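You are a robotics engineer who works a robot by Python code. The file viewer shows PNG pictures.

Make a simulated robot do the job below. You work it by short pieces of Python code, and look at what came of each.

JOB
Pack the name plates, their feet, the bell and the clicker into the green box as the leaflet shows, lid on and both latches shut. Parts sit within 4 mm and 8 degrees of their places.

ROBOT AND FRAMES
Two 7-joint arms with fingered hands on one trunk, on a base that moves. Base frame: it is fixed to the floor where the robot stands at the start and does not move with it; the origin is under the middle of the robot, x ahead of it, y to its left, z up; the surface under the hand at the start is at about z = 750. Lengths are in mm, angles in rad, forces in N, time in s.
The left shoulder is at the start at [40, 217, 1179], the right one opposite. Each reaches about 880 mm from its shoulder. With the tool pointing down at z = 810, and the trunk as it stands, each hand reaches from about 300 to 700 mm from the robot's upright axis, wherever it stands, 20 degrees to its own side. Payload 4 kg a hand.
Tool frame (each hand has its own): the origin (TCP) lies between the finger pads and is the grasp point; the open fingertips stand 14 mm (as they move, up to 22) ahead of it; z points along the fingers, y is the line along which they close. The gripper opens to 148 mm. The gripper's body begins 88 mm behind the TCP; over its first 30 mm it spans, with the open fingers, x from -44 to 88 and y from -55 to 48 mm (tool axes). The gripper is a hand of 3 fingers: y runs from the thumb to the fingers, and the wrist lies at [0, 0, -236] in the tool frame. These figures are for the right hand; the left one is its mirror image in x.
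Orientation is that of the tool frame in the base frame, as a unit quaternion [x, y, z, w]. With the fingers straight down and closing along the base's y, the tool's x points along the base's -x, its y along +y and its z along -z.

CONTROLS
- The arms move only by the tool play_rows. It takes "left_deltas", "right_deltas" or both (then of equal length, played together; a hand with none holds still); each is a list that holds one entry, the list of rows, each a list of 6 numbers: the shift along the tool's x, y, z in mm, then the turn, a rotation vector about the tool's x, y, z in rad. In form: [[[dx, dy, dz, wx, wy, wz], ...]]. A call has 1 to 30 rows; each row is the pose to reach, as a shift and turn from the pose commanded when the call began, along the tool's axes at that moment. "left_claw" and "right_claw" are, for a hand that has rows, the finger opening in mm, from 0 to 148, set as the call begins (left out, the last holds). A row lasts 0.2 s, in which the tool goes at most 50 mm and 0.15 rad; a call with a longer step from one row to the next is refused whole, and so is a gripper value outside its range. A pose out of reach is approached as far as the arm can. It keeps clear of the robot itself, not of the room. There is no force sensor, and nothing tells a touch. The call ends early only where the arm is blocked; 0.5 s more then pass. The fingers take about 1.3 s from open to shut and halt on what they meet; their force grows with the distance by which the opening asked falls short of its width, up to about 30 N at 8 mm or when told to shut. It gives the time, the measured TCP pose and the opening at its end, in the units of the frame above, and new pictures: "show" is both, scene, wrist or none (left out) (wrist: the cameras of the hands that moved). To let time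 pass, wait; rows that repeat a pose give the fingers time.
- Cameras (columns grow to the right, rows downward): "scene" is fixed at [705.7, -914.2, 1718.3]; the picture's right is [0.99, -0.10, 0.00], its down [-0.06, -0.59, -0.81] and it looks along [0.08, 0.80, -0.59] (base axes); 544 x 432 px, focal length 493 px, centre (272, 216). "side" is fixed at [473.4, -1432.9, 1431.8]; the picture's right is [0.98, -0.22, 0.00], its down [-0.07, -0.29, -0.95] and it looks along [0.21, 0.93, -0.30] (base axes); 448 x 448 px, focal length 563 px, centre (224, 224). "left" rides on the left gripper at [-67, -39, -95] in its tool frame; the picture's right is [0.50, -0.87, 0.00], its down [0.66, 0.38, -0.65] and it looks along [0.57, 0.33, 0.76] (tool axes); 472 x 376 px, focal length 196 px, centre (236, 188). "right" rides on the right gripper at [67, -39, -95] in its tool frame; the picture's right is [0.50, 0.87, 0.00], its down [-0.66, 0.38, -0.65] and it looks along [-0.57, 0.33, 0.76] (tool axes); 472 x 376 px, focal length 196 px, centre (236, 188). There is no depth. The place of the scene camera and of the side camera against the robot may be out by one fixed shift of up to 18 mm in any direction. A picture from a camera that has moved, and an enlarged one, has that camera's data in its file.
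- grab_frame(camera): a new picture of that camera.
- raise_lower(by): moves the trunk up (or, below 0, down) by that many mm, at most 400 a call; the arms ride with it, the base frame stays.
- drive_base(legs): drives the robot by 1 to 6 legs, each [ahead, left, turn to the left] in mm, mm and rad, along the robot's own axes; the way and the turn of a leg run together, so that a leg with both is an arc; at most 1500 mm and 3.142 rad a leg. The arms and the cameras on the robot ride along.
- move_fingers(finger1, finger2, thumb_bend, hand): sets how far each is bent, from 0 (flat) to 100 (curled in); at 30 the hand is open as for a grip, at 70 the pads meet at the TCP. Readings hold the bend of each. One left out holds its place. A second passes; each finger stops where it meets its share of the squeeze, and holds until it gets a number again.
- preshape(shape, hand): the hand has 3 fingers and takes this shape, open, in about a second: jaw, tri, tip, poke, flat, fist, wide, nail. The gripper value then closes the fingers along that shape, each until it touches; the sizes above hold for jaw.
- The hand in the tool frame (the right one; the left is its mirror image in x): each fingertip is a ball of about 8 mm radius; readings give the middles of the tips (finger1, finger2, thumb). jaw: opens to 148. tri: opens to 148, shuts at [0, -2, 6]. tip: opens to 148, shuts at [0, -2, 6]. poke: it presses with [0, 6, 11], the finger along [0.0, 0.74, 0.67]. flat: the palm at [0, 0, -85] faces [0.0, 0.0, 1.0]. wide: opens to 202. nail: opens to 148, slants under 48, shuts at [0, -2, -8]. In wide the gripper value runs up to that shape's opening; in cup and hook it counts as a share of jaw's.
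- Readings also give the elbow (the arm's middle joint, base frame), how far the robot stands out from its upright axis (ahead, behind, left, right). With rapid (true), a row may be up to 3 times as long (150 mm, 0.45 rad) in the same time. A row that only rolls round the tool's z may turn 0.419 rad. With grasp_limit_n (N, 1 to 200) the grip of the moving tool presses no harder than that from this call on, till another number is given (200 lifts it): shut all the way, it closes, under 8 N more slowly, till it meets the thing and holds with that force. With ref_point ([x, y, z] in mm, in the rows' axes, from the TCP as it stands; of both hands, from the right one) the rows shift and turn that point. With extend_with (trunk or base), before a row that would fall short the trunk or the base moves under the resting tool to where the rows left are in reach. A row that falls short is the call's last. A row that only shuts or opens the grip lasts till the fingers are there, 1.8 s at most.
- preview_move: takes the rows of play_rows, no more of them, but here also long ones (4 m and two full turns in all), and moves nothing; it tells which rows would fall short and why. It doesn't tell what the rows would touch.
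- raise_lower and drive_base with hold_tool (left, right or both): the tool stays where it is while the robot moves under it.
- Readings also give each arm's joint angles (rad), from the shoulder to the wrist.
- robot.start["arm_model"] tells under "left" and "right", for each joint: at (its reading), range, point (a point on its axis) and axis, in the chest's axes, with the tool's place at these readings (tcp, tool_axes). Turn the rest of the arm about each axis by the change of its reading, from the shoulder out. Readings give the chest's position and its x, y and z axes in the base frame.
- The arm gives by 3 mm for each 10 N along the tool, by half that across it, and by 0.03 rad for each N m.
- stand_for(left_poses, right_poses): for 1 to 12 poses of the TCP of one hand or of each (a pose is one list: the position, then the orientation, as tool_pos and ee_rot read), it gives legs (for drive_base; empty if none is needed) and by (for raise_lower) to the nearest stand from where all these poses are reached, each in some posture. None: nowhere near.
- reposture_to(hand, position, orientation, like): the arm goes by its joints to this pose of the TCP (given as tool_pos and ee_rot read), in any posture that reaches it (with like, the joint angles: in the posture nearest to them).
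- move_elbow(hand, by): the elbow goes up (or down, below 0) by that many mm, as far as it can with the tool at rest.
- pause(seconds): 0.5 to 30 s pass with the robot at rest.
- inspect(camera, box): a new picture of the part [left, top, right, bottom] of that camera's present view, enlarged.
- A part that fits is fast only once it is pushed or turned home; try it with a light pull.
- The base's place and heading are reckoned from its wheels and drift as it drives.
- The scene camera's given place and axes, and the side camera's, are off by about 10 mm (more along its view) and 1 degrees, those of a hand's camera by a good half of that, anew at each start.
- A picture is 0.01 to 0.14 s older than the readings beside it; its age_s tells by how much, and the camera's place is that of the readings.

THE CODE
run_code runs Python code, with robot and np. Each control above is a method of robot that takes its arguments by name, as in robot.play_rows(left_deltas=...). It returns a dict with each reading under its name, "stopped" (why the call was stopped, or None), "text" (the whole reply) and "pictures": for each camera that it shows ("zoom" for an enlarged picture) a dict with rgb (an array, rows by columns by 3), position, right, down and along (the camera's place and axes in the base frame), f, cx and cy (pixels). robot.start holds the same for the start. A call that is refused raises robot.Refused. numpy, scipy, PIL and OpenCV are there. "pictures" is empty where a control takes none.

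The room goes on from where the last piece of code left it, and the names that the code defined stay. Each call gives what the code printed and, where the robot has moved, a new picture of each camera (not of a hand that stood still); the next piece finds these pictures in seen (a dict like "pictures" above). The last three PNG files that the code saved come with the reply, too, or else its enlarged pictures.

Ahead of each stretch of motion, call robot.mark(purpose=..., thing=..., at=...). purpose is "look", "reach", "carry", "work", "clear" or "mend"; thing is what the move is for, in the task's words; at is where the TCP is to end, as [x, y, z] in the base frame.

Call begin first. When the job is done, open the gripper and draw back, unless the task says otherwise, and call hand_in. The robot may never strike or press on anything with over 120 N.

Request:
begin()

```text
The code runs in /workdir/runs/start0.
t: 0.0
left_tool_pos: [389.5, 229.0, 1077.0]
left_ee_rot: [-0.001, 1.0, -0.001, -0.001]
left_opening: 147.8
left_shape: jaw
left_bend: [30.0, 30.0, 30.0]
left_fingertips: [[-70.4, 41.0, 6.2], [71.5, 41.1, 5.6], [-0.4, -82.4, 5.7]]
left_joint angles: [1.815, 0.887, -1.398, 2.136, -2.042, 2.239, -1.072]
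left_elbow: [283.9, 479.8, 1245.2]
right_tool_pos: [441.8, -97.0, 1090.4]
right_ee_rot: [0.001, 1.0, 0.001, -0.001]
right_opening: 147.8
right_shape: jaw
right_bend: [30.0, 30.0, 30.0]
right_fingertips: [[70.6, 41.2, 6.7], [-70.8, 41.1, 5.8], [-0.5, -82.0, 7.0]]
right_joint angles: [1.827, 0.49, -1.429, 1.855, -2.044, 2.183, 2.215]
right_elbow: [365.5, -363.0, 1268.3]
trunk travel left (down, up): [-350.0, 156.0]
robot x, y, heading: [1.0, -0.7, -0.004]
stands out: [524.0, 276.0, 550.0, 425.0]
chest position: [5.8, 1.6, 1177.9]
chest axes: [[1.0, 0.0, -0.0044], [0.0, 1.0, -0.0007], [0.0044, 0.0007, 1.0]]
at 0 s; pictures: scene, right, left, side
```

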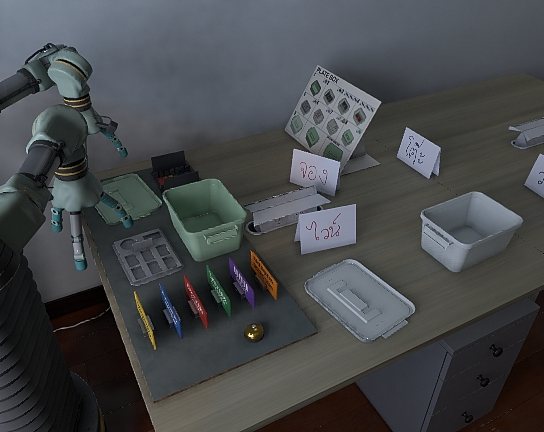

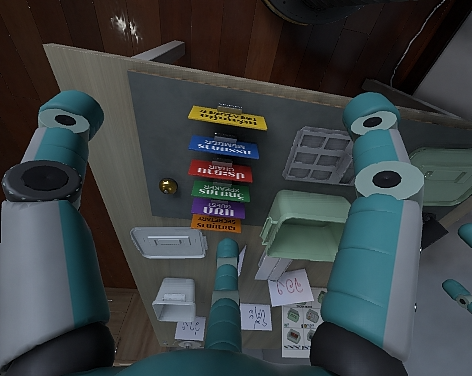

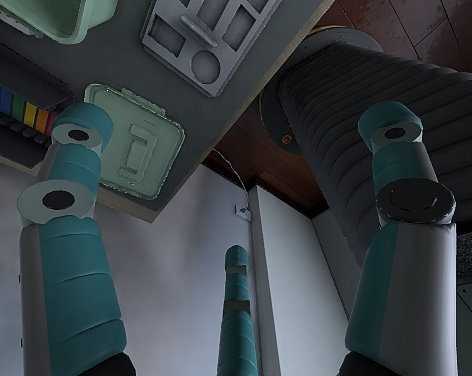

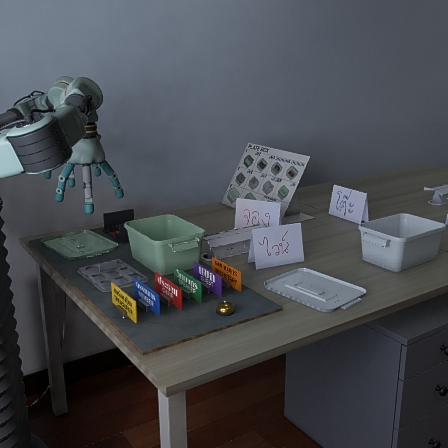

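```python
from PIL import Image
import cv2, json
print(robot.start.keys())
def zoom(cam, box, name=None):
    r = robot.inspect(camera=cam, box=box)
    p = r['pictures']['zoom']
    if name: Image.fromarray(p['rgb']).save(name)
    return p
z1=zoom('scene',[280,60,390,170],'z1.png')
z2=zoom('side',[218,135,318,225],'z2.png')
print(z1['rgb'].shape, {k:v for k,v in z1.items() if k!='rgb'})
print(robot.start['arm_model'])
```

```text
dict_keys(['stopped', 'text', 't', 'left_tool_pos', 'left_ee_rot', 'left_opening', 'left_shape', 'left_bend', 'left_fingertips', 'left_joint angles', 'left_elbow', 'right_tool_pos', 'right_ee_rot', 'right_opening', 'right_shape', 'right_bend', 'right_fingertips', 'right_joint angles', 'right_elbow', 'trunk travel left (down, up)', 'robot x, y, heading', 'stands out', 'chest position', 'chest axes', 'pictures', 'arm_model'])
(432, 544, 3) {'position': array([ 705.7, -914.2, 1718.3]), 'right': array([ 0.995 , -0.0996,  0.    ]), 'down': array([-0.0587, -0.5864, -0.8079]), 'along': array([ 0.0805,  0.8039, -0.5893]), 'f': 1935.0, 'cx': 24.6, 'cy': 612.7, 'age_s': 0.064}
{'left': {'at': [1.81602, 0.88698, -1.39783, 2.13558, -2.04238, 2.23891, -1.07216], 'range': [[-1.15192, 2.96706], [-0.40143, 2.56563], [-2.56563, 2.56563], [0.03491, 2.51327], [-2.86234, 2.86234], [-2.86234, 2.86234], [-3.00197, 3.00197]], 'point': [[34.8, 145.6, 1.1], [34.8, 215.8, 1.1], [101.9, 300.7, 18.3], [279.4, 480.1, 69.0], [329.4, 406.2, 97.9], [378.8, 228.5, 138.7], [379.1, 228.5, 83.7]], 'axis': [[0.0, -1.0, -0.0007], [-0.247, -0.0007, 0.969], [-0.6121, -0.7751, -0.1566], [0.3727, -0.1081, -0.9216], [-0.2614, 0.9407, -0.2161], [0.4095, 0.7611, 0.5031], [-0.0069, -0.0001, 1.0]], 'slides': [False, False, False, False, False, False, False], 'tcp': [380.4, 228.5, -97.0],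 'tool_axes': [[-1.0, -0.0015, -0.0069], [-0.0015, 1.0, 0.0001], [0.0069, 0.0001, -1.0]]}, 'right': {'at': [1.82736, 0.48974, -1.42855, 1.85494, -2.04326, 2.18271, 2.21535], 'range': [[-1.15192, 2.96706], [-0.40143, 2.56563], [-2.56563, 2.56563], [0.03491, 2.51327], [-2.86234, 2.86234], [-2.86234, 2.86234], [-3.00197, 3.00197]], 'point': [[34.8, -147.2, 0.9], [34.8, -217.4, 0.8], [128.3, -268.9, 25.7], [358.6, -363.0, 91.6], [400.8, -282.9, 116.7], [430.6, -99.7, 151.4], [430.9, -99.6, 96.4]], 'axis': [[0.0, -1.0, -0.0007], [0.258, 0.0007, -0.9661], [0.8526, -0.4706, 0.2274], [-0.3198, -0.1257, 0.9391], [0.1578, 0.9702, 0.1837], [-0.5154, 0.6944, -0.5022], [0.0067, 0.0021, -1.0]], 'slides': [False, False, False, False, False, False, False], 'tcp': [432.2, -99.2, -84.3], 'tool_axes': [[-1.0, 0.0022, -0.0067], [0.0022, 1.0, 0.0021], [0.0067, 0.0021, -1.0]]}}
at 0 s; pictures: z1.png, z2.png
```

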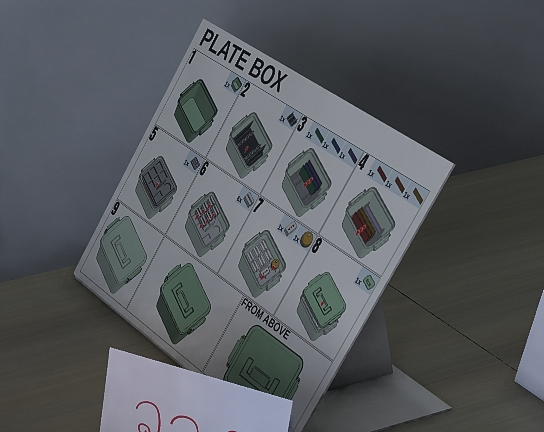

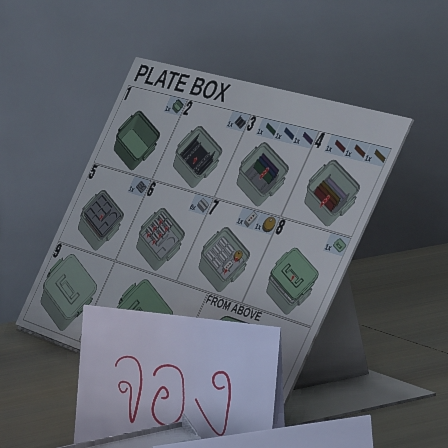

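```python
def zoomup(cam, box, name, s=2):
    p = zoom(cam, box)
    im = cv2.resize(p['rgb'], None, fx=s, fy=s, interpolation=cv2.INTER_CUBIC)
    Image.fromarray(im).save(name)
    return p
a=zoomup('scene',[300,68,385,136],'z1.png',2)
b=zoomup('side',[238,143,312,217],'z2.png',2.5)
print(a['f'],b['f'])
```

```text
3130.2 3410.9
at 0 s; pictures: z1.png, z2.png
```

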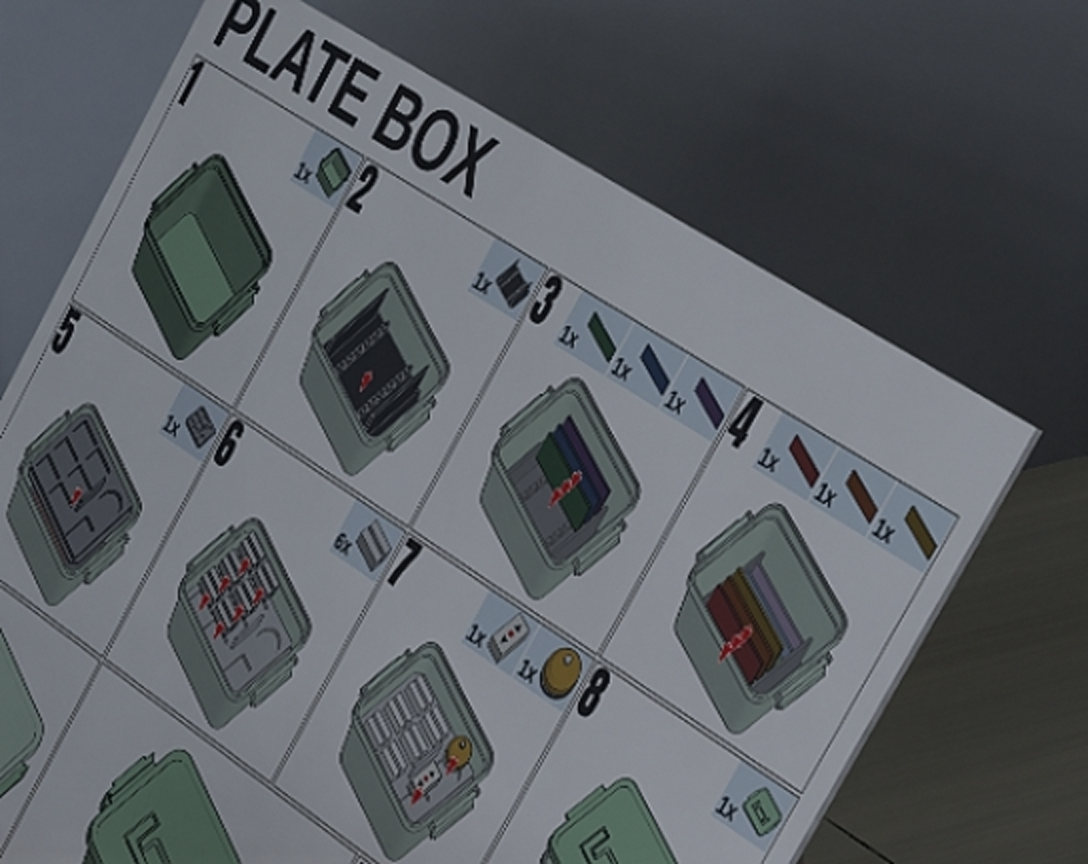

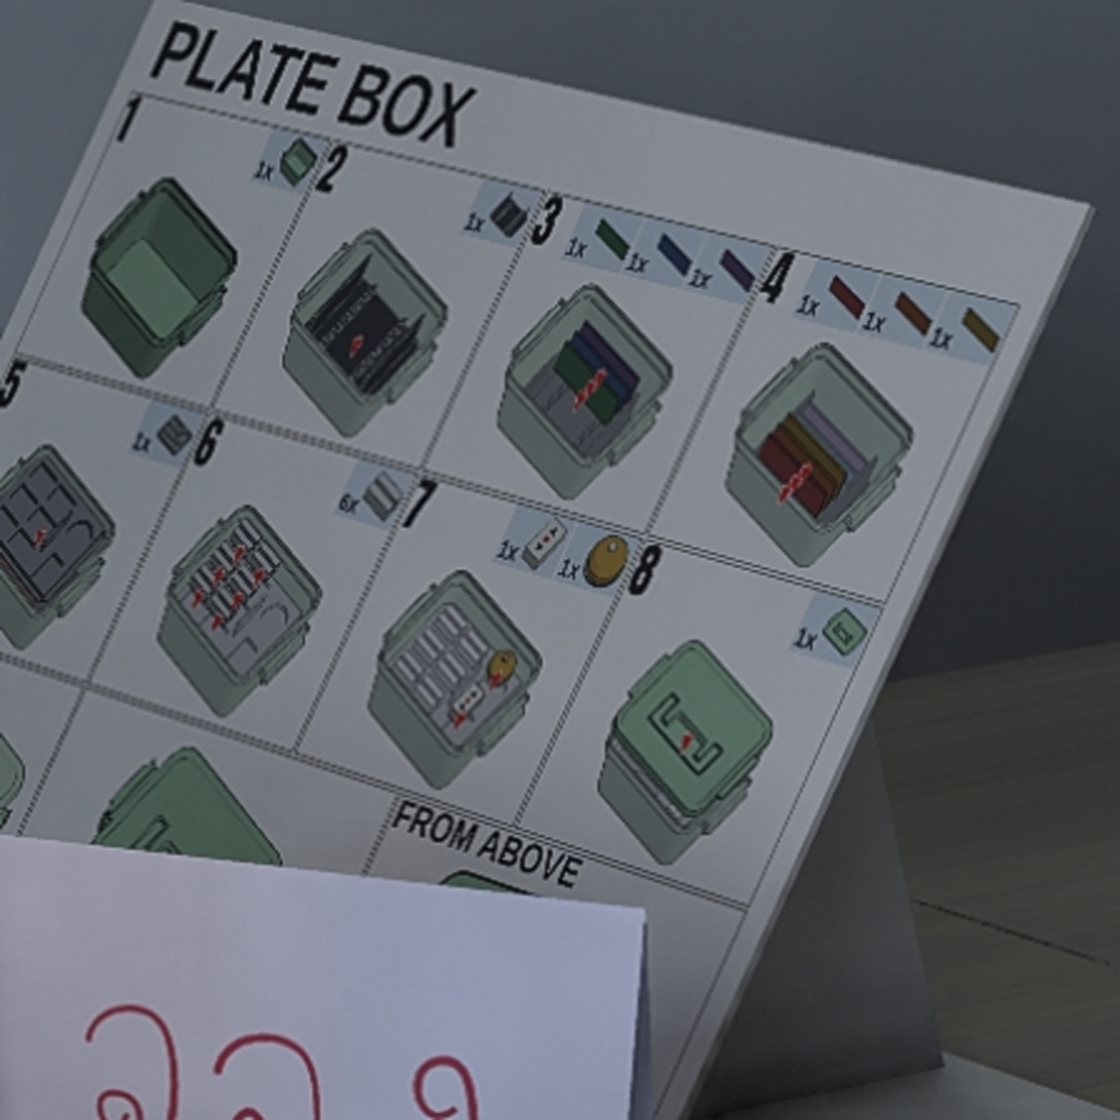

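```python
a=zoomup('scene',[90,140,260,275],'z1.png',2)
b=zoomup('scene',[120,240,290,375],'z2.png',2)
c=zoomup('side',[20,190,260,350],'z3.png',2.5)
```

```text
at 0 s; pictures: z1.png, z2.png, z3.png
```

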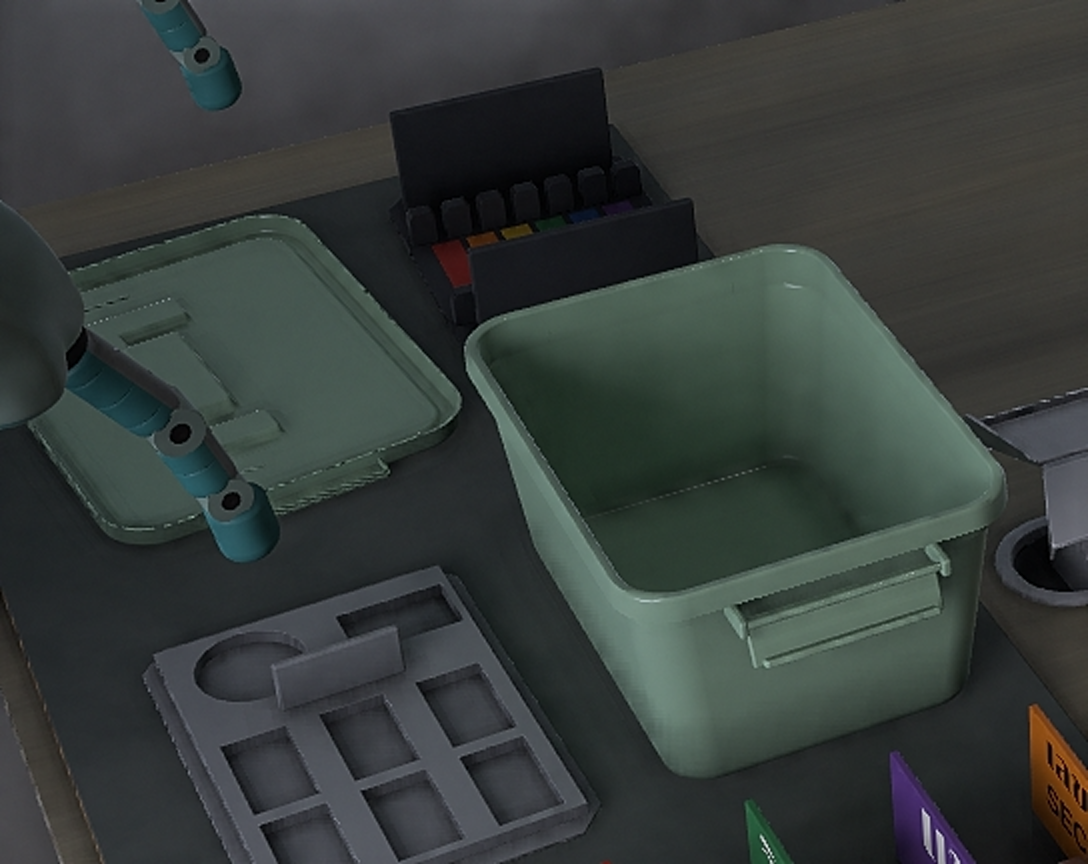

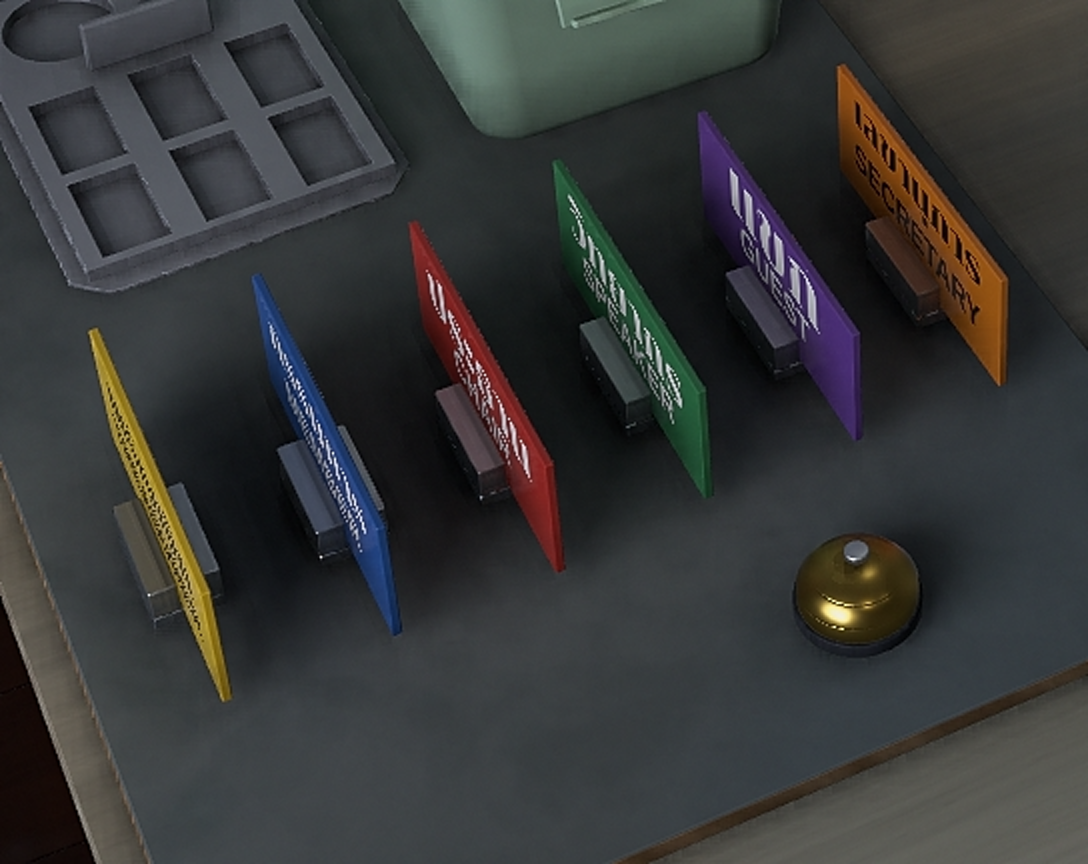

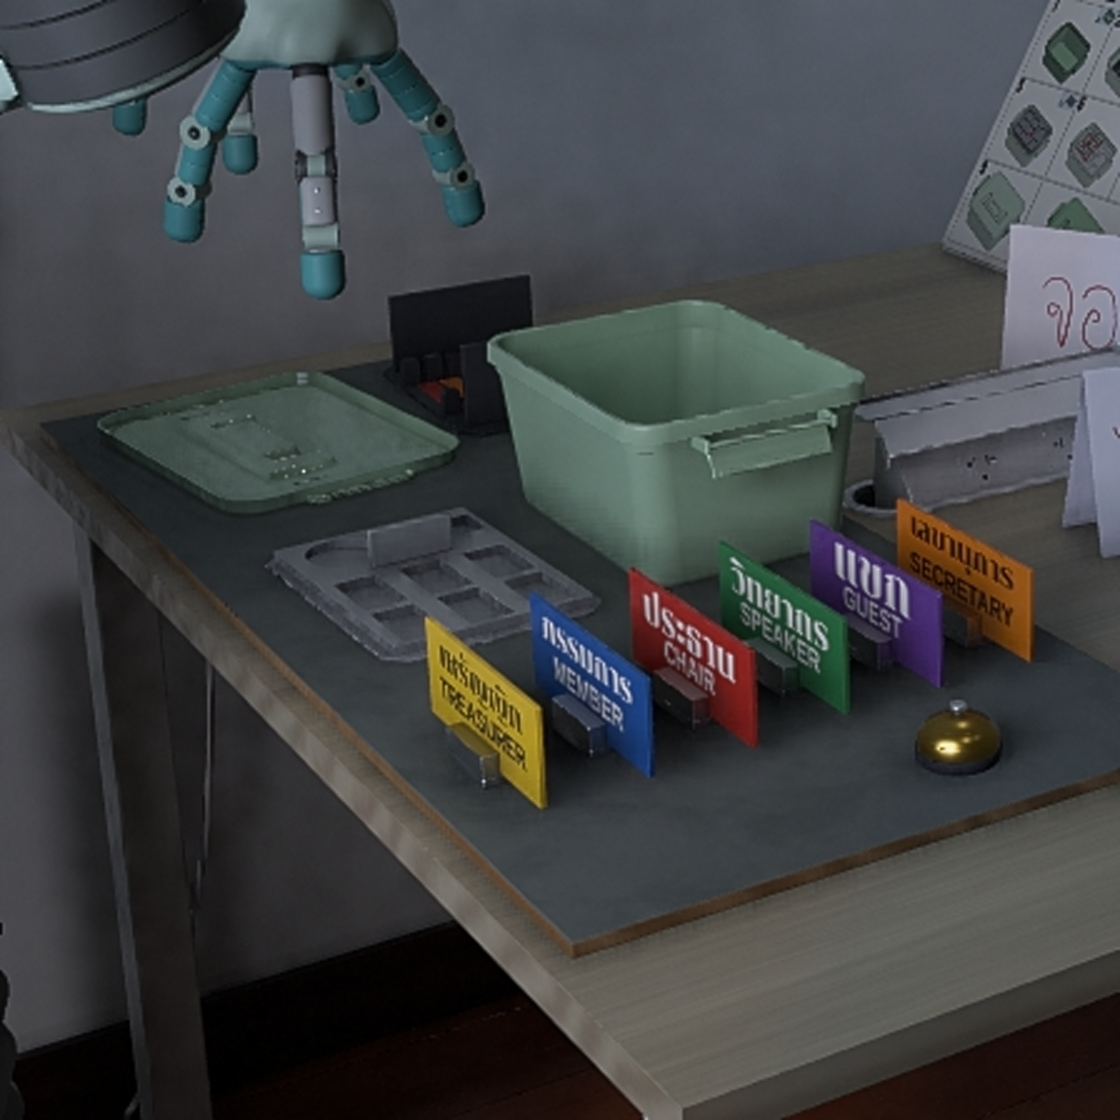

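```python
a=zoomup('right',[150,90,380,290],'z1.png',2.3)
b=zoomup('left',[0,0,260,210],'z2.png',2.3)
c=zoomup('right',[240,170,400,300],'z3.png',2.3)
for k in ['scene','side','left','right']:
    print(k,{kk:v for kk,v in robot.start['pictures'][k].items() if kk!='rgb'})
```

```text
scene {'position': array([ 705.7, -914.2, 1718.3]), 'right': array([ 0.995 , -0.0996,  0.    ]), 'down': array([-0.0587, -0.5864, -0.8079]), 'along': array([ 0.0805,  0.8039, -0.5893]), 'f': 492.7, 'cx': 272.0, 'cy': 216.0, 'age_s': 0.064}
side {'position': array([  473.4, -1432.9,  1431.8]), 'right': array([ 0.9756, -0.2194,  0.    ]), 'down': array([-0.0662, -0.2945, -0.9534]), 'along': array([ 0.2091,  0.9301, -0.3018]), 'f': 563.4, 'cx': 224.0, 'cy': 224.0, 'age_s': 0.083}
left {'position': array([ 456.9,  192.7, 1170.5]), 'right': array([-0.4984, -0.8669,  0.0019]), 'down': array([-0.6542,  0.3777,  0.6553]), 'along': array([-0.5687,  0.3253, -0.7554]), 'f': 196.2, 'cx': 236.0, 'cy': 188.0, 'age_s': 0.028}
right {'position': array([ 374.8, -136.5, 1184.3]), 'right': array([-0.4974,  0.8675,  0.0034]), 'down': array([0.6587, 0.3751, 0.6522]), 'along': array([ 0.5645,  0.3266, -0.758 ]), 'f': 196.2, 'cx': 236.0, 'cy': 188.0, 'age_s': 0.035}
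at 0 s; pictures: z1.png, z2.png, z3.png
```

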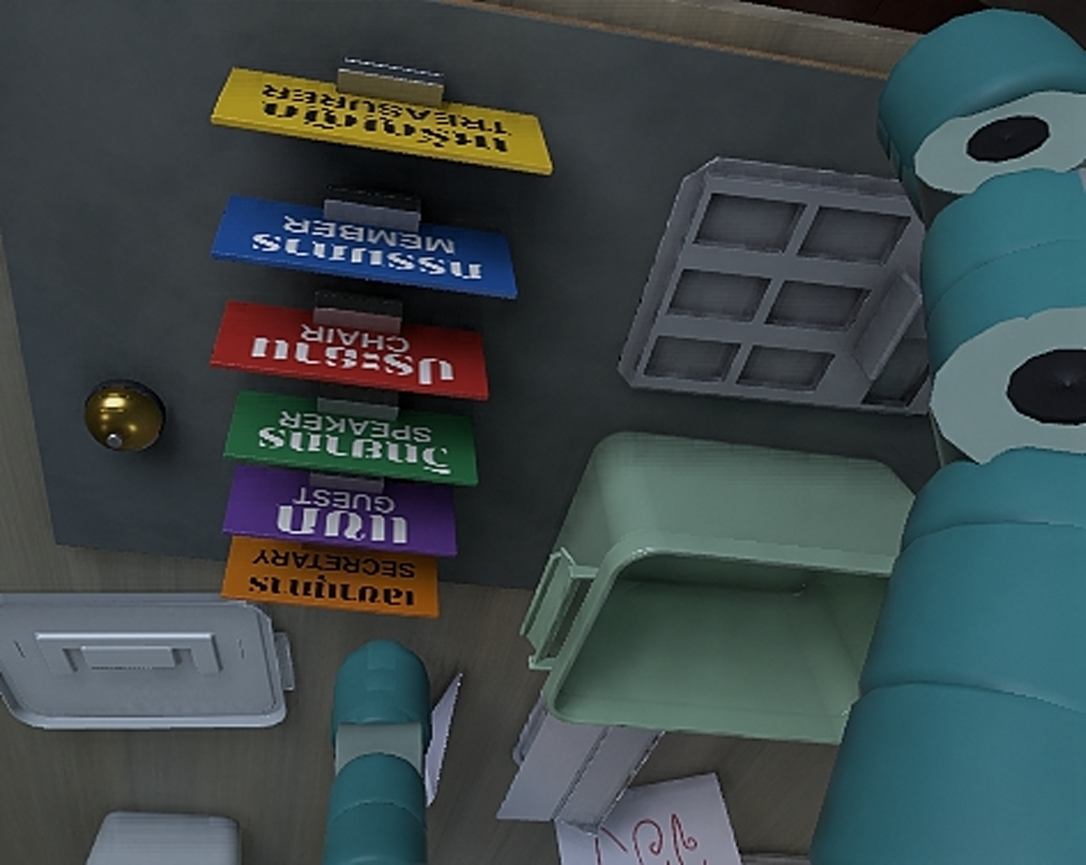

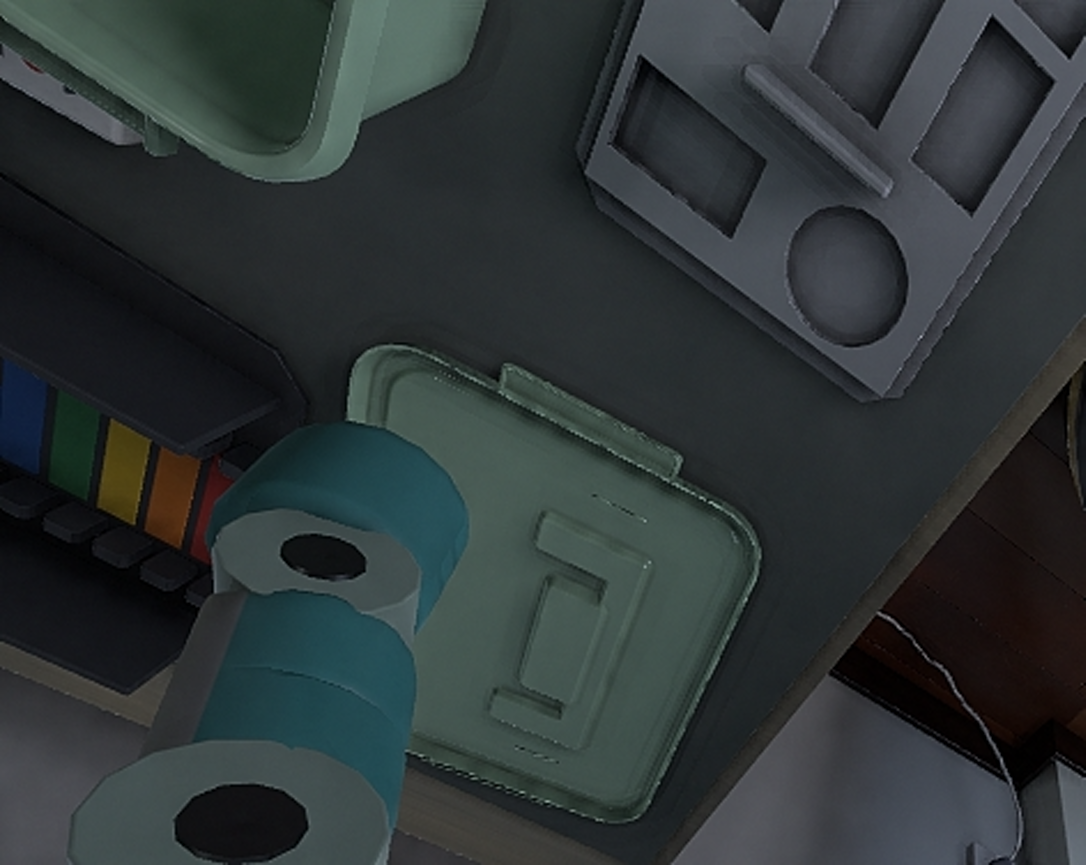

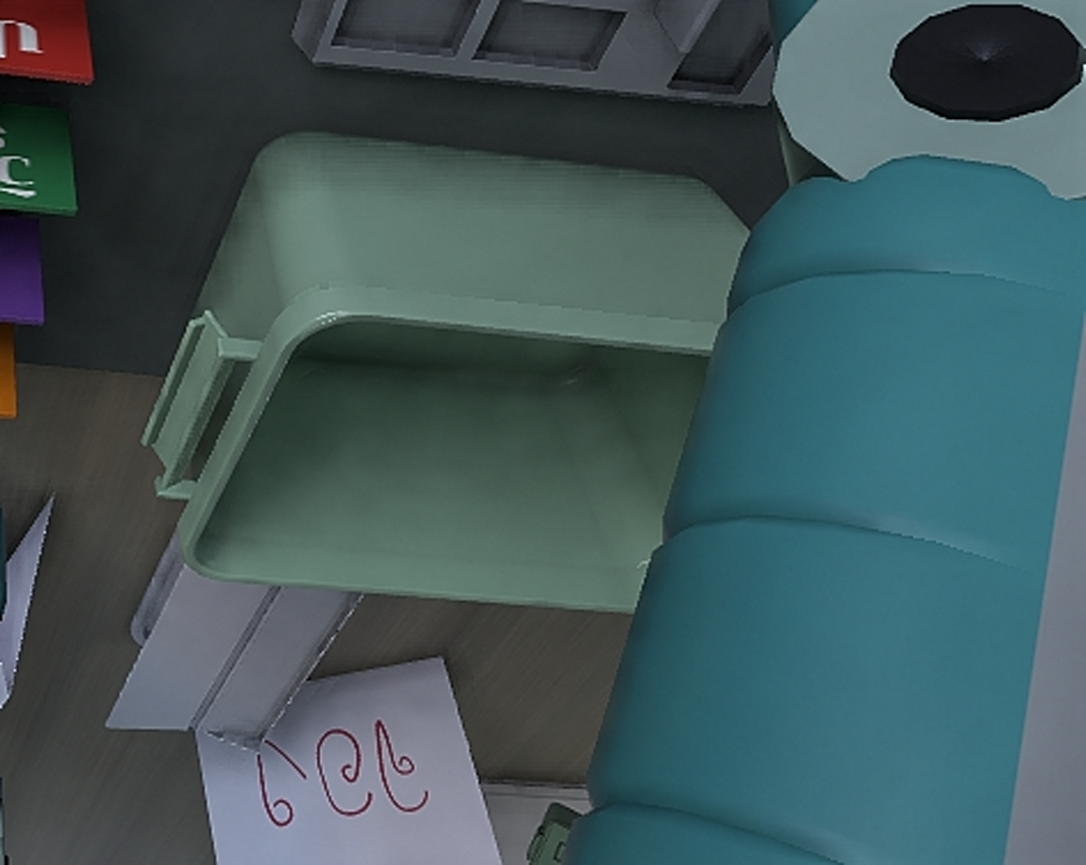

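```python
from scipy.spatial.transform import Rotation as Rot
np.set_printoptions(precision=1, suppress=True, linewidth=160)
def ray(p,u,v):
    d = p['along'] + p['right']*(u-p['cx'])/p['f'] + p['down']*(v-p['cy'])/p['f']
    return np.array(p['position'],float), d/np.linalg.norm(d)
def hit(p,u,v,z):
    o,d = ray(p,u,v); return o + d*(z-o[2])/d[2]
def proj(p,X):
    X=np.atleast_2d(X)-p['position']
    zz=X@p['along']
    return np.stack([p['cx']+p['f']*(X@p['right'])/zz, p['cy']+p['f']*(X@p['down'])/zz],-1)
def tri(*obs):
    A=np.zeros((3,3));b=np.zeros(3);rs=[]
    for p,u,v in obs:
        o,d=ray(p,u,v);M=np.eye(3)-np.outer(d,d);A+=M;b+=M@o;rs.append((o,M))
    X=np.linalg.solve(A,b)
    return X,[round(float(np.linalg.norm(M@(X-o))),1) for o,M in rs]
def ortho(p,z,xr,yr,s=2,grid=50):
    # top view: up = +x, left = +y
    xs=np.arange(xr[1],xr[0],-1/s); ys=np.arange(yr[1],yr[0],-1/s)
    Y,X=np.meshgrid(ys,xs)
    P=np.stack([X.ravel(),Y.ravel(),np.full(X.size,z)],-1)
    uv=proj(p,P).astype(np.float32)-0.5
    im=cv2.remap(p['rgb'],uv[:,0].reshape(X.shape),uv[:,1].reshape(X.shape),cv2.INTER_CUBIC)
    im=np.ascontiguousarray(im)
    if grid:
        for x in range(int(np.ceil(xr[0]/grid))*grid,int(xr[1]),grid):
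            r=int((xr[1]-x)*s); cv2.line(im,(0,r),(8,r),(255,255,0),1); cv2.putText(im,str(x),(10,r+4),0,0.4,(255,255,0),1)
            for y in range(int(np.ceil(yr[0]/grid))*grid,int(yr[1]),grid):
                c=int((yr[1]-y)*s); cv2.drawMarker(im,(c,r),(255,255,0),cv2.MARKER_CROSS,5,1)
        for y in range(int(np.ceil(yr[0]/grid))*grid,int(yr[1]),grid):
            c=int((yr[1]-y)*s); cv2.putText(im,str(y),(c-12,12),0,0.4,(255,255,0),1)
    return im
def bright(im,g=0.7):
    return (255*(im/255.)**g).astype(np.uint8)
def save(im,name): Image.fromarray(im).save(name)
S0=zoom('scene',[60,135,330,405]); 
D0=zoom('side',[10,150,290,430])
save(bright(ortho(S0,752,(330,900),(-400,500),1.3)),'z1.png')
save(bright(ortho(robot.start['pictures']['right'],752,(330,900),(-400,500),1.3)),'z2.png')
save(bright(ortho(robot.start['pictures']['left'],752,(330,900),(-400,500),1.3)),'z3.png')
```

```text
at 0 s; pictures: z1.png, z2.png, z3.png
```

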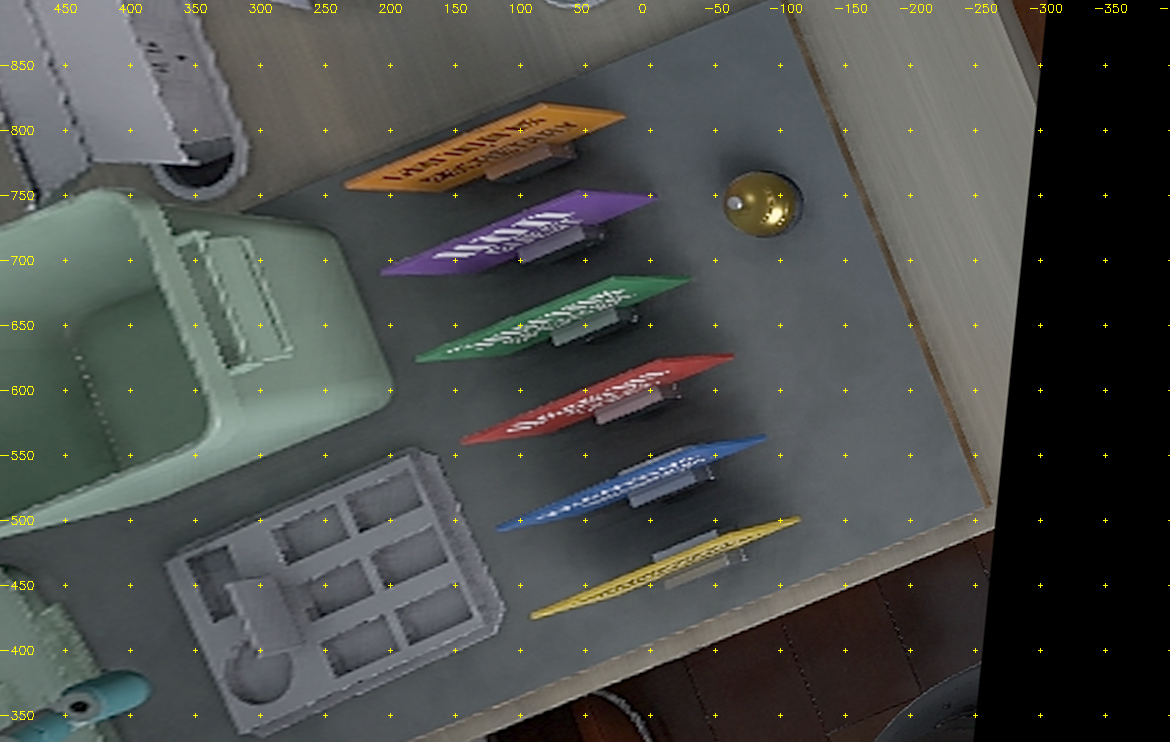

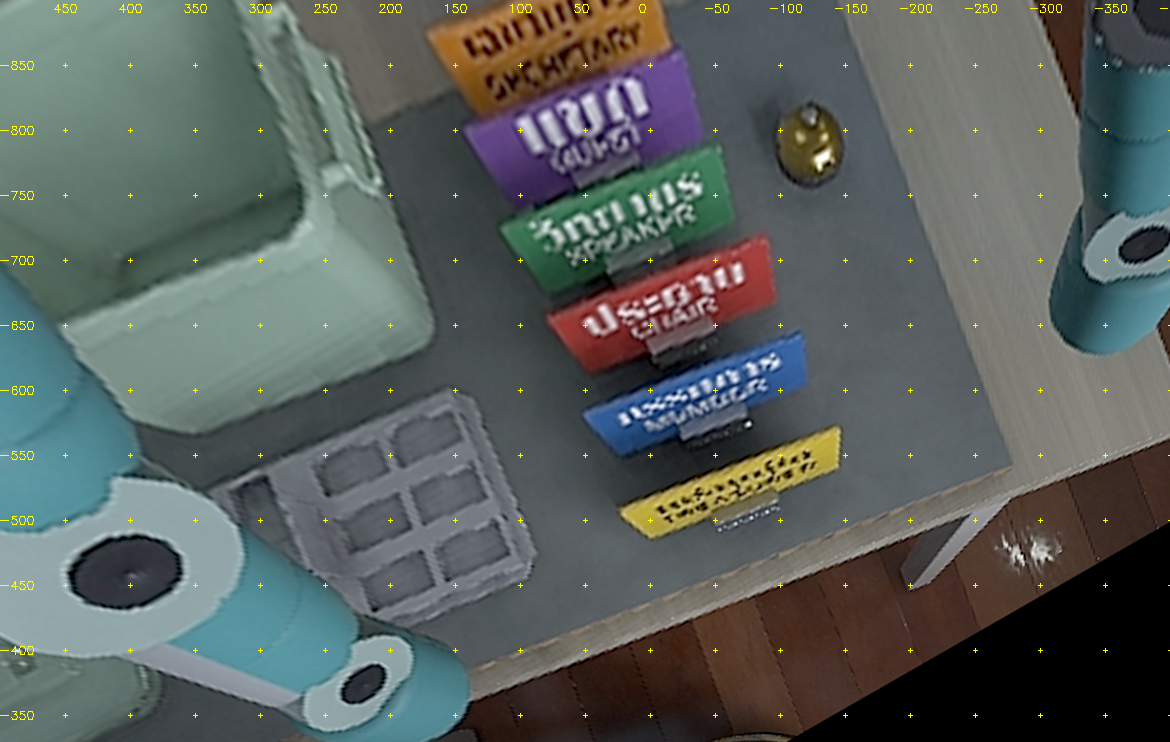

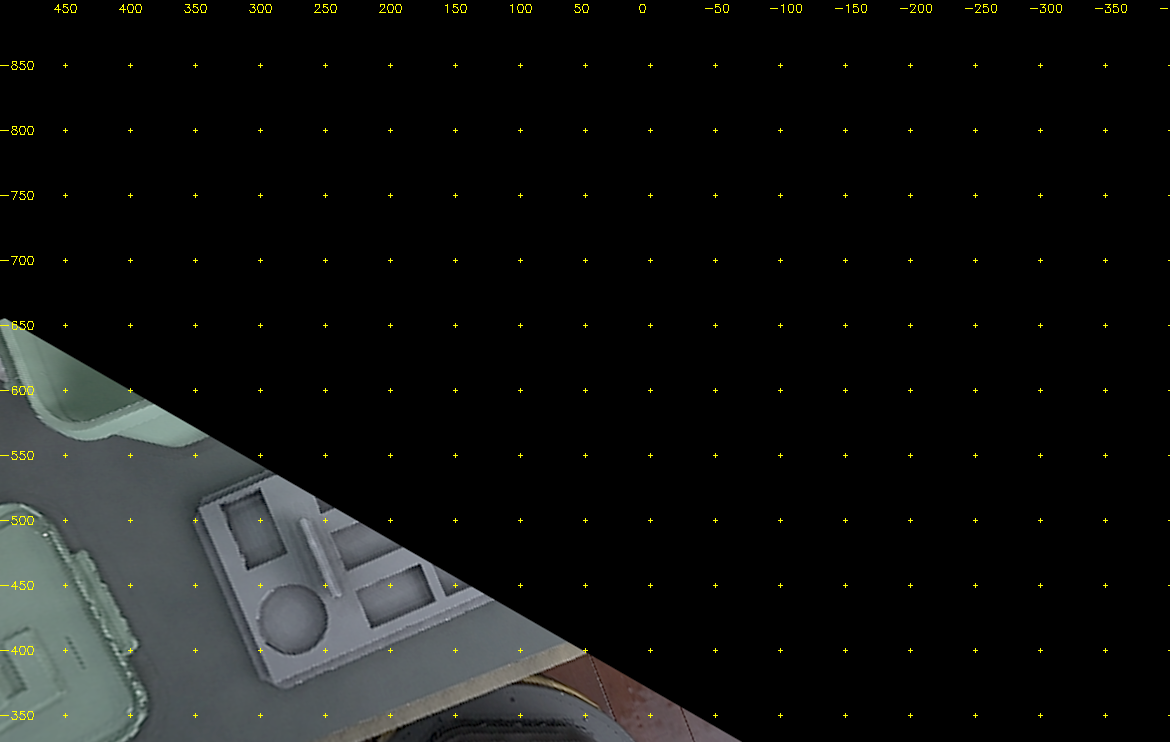

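```python
import time, pickle
SZ={'scene':(544,432),'side':(448,448),'left':(472,376),'right':(472,376)}
F0={k:robot.start['pictures'][k]['f'] for k in SZ}
def mosaic(cam, box=None, s=6):
    W,H=SZ[cam]
    if box is None: box=[0,0,W,H]
    tw,th=W/s,H/s
    l,t,r,b=box
    out=np.zeros((int(round((b-t)*s)),int(round((r-l)*s)),3),np.uint8)
    f=F0[cam]*s; cx=(W/2-l)*s; cy=(H/2-t)*s
    nx=int(np.ceil((r-l)/(tw-2))); ny=int(np.ceil((b-t)/(th-2)))
    for j in range(ny):
        for i in range(nx):
            x0=min(l+i*(tw-2),W-tw); y0=min(t+j*(th-2),H-th)
            x0=int(np.floor(x0)); y0=int(np.floor(y0))
            p=robot.inspect(camera=cam,box=[x0,y0,min(W,int(np.ceil(x0+tw))),min(H,int(np.ceil(y0+th)))])['pictures']['zoom']
            k=f/p['f']
            # continuous coords (pixel centre = index+0.5)
            M=np.array([[k,0,cx-k*p['cx']+0.5*k-0.5],[0,k,cy-k*p['cy']+0.5*k-0.5]])
            w=cv2.warpAffine(p['rgb'],M,(out.shape[1],out.shape[0]),flags=cv2.INTER_CUBIC,borderMode=cv2.BORDER_REPLICATE)
            m=cv2.warpAffine(np.ones(p['rgb'].shape[:2],np.uint8),M,(out.shape[1],out.shape[0]),flags=cv2.INTER_NEAREST)>0
            out[m]=w[m]
    q={k:p[k] for k in ['position','right','down','along']}
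    q.update(rgb=out,f=f,cx=cx,cy=cy,cam=cam)
    return q
t0=time.time()
PIC={}
PIC['S0']=mosaic('scene',[20,30,330,410])
print(time.time()-t0)
PIC['D0']=mosaic('side',[0,70,290,400])
print(time.time()-t0)
PIC['R0']=mosaic('right',[0,0,472,376],4)
PIC['L0']=mosaic('left',[0,0,472,376],4)
print(time.time()-t0)
def crop(p,box,name,s=1,g=0.7,grid=100,pts=None,lines=None):
    l,t,r,b=[int(x) for x in box]
    l=max(l,0);t=max(t,0)
    im=bright(p['rgb'][t:b,l:r],g)
    if s!=1: im=cv2.resize(im,None,fx=s,fy=s,interpolation=cv2.INTER_CUBIC if s>1 else cv2.INTER_AREA)
    im=np.ascontiguousarray(im)
    if grid:
        for x in range((l//grid+1)*grid,r,grid):
            c=int((x-l)*s); cv2.line(im,(c,0),(c,6),(255,255,0),1); cv2.putText(im,str(x),(c-14,18),0,0.4,(255,255,0),1)
        for y in range((t//grid+1)*grid,b,grid):
            c=int((y-t)*s); cv2.line(im,(0,c),(6,c),(255,255,0),1); cv2.putText(im,str(y),(8,c+4),0,0.4,(255,255,0),1)
    if lines is not None:
        for L in lines:
            col=(255,0,255)
            if isinstance(L,tuple): L,col=L
            L=np.asarray(L,float)
            uv=proj(p,L) if L.shape[1]==3 else L
            uv=((uv-[l,t])*s-0.5)*16
            if np.abs(uv).max()<1e7: cv2.polylines(im,[uv.round().astype(np.int32)],False,col,1,cv2.LINE_AA,4)
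    if pts is not None:
        pts=np.atleast_2d(np.asarray(pts,float))
        uv=proj(p,pts) if pts.shape[1]==3 else pts
        for q in (uv-[l,t])*s-0.5:
            if np.abs(q).max()<1e5: cv2.drawMarker(im,(int(round(q[0])),int(round(q[1]))),(255,0,0),cv2.MARKER_CROSS,9,1)
    if name: save(im,name)
    return im
st=robot.start
def tips(st,h):
    R=Rot.from_quat(st[h+'_ee_rot']).as_matrix()
    return np.array(st[h+'_tool_pos'])+np.array(st[h+'_fingertips'])@R.T
T=np.vstack([tips(st,'left'),tips(st,'right')])
crop(PIC['D0'],[200,300,900,1000],'z1.png',1.5,pts=T)
crop(PIC['S0'],[100,400,900,1550],'z2.png',1,pts=T)
crop(PIC['R0'],[0,0,1888,1504],'z3.png',0.6,pts=T[3:])
```

```text
19.39753246307373
33.52795362472534
64.76461815834045
at 0 s; pictures: z1.png, z2.png, z3.png
```

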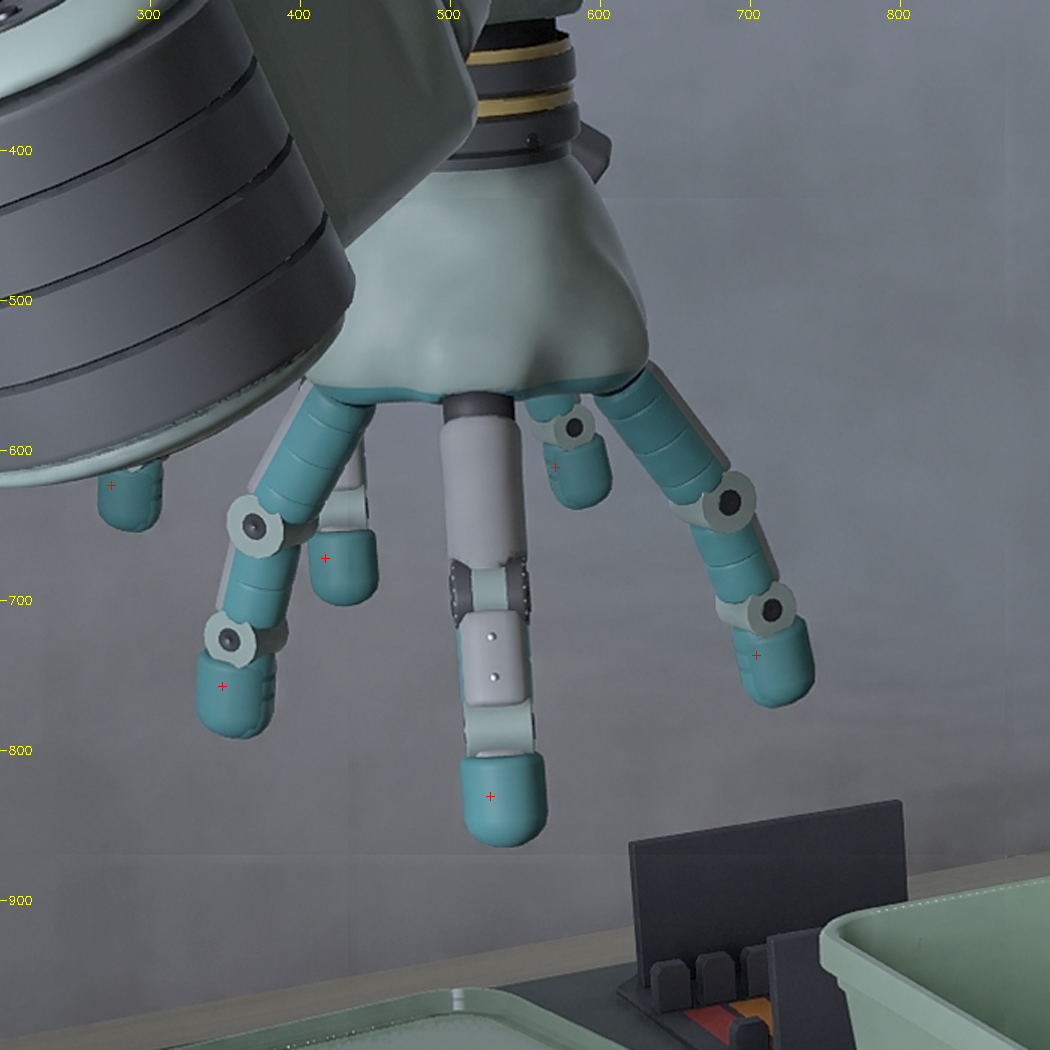

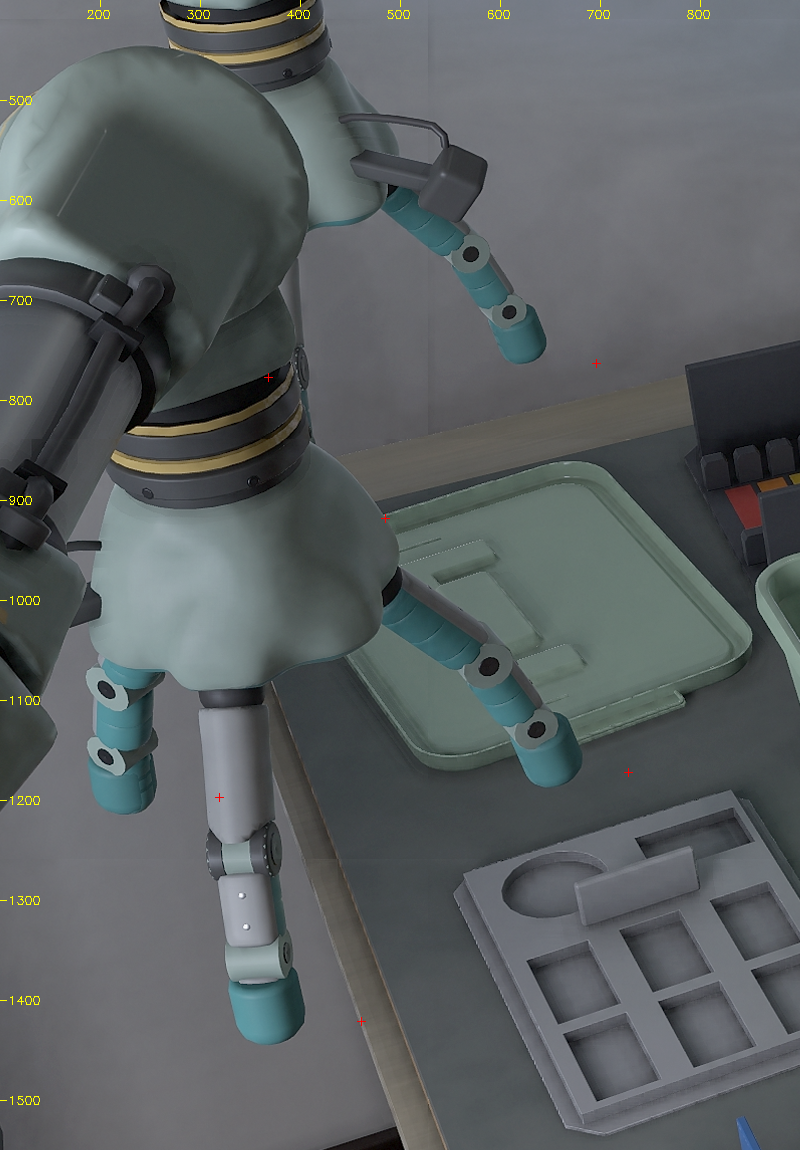

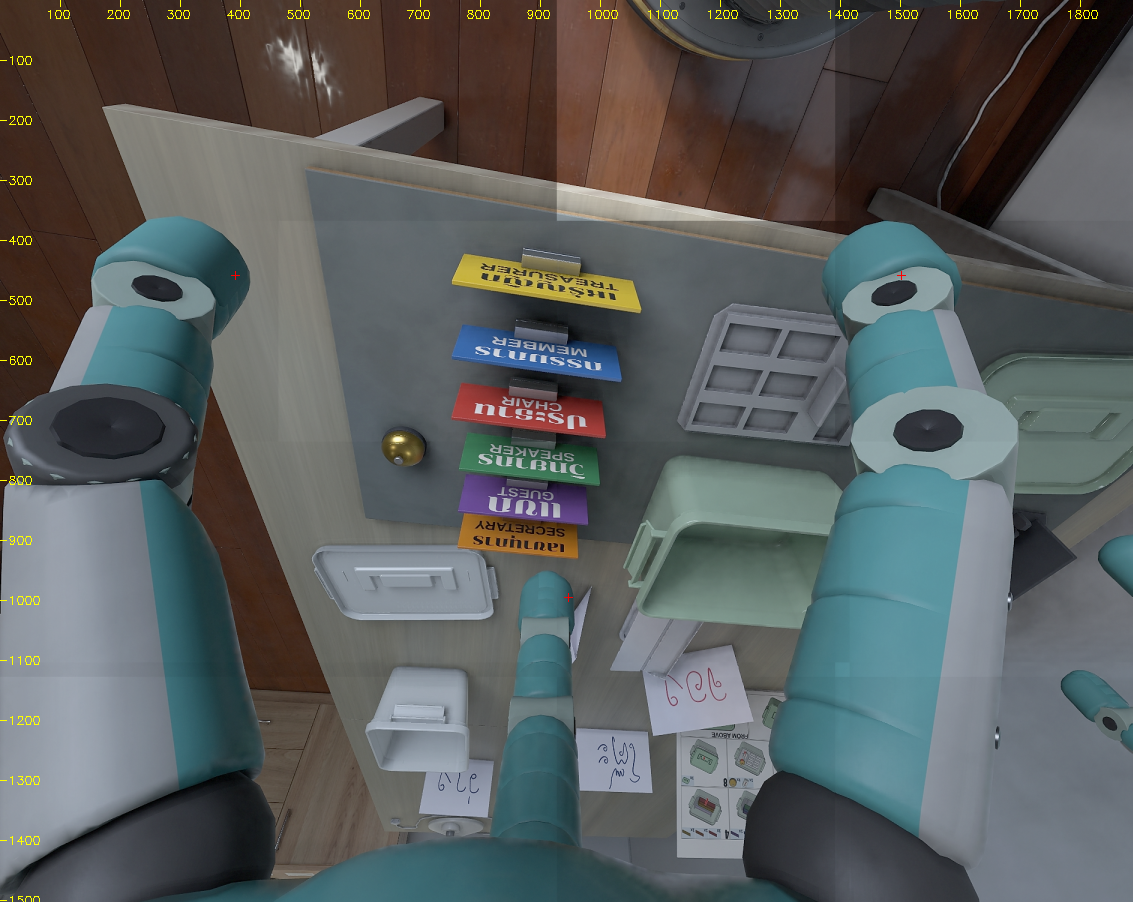

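```python
crop(PIC['S0'],[600,1250,1700,2050],'z1.png',1,grid=50)
crop(PIC['D0'],[400,1050,1500,1600],'z2.png',1,grid=50)
crop(PIC['R0'],[600,380,1450,1000],'z3.png',1.4,grid=50)
```

```text
at 0 s; pictures: z1.png, z2.png, z3.png
```

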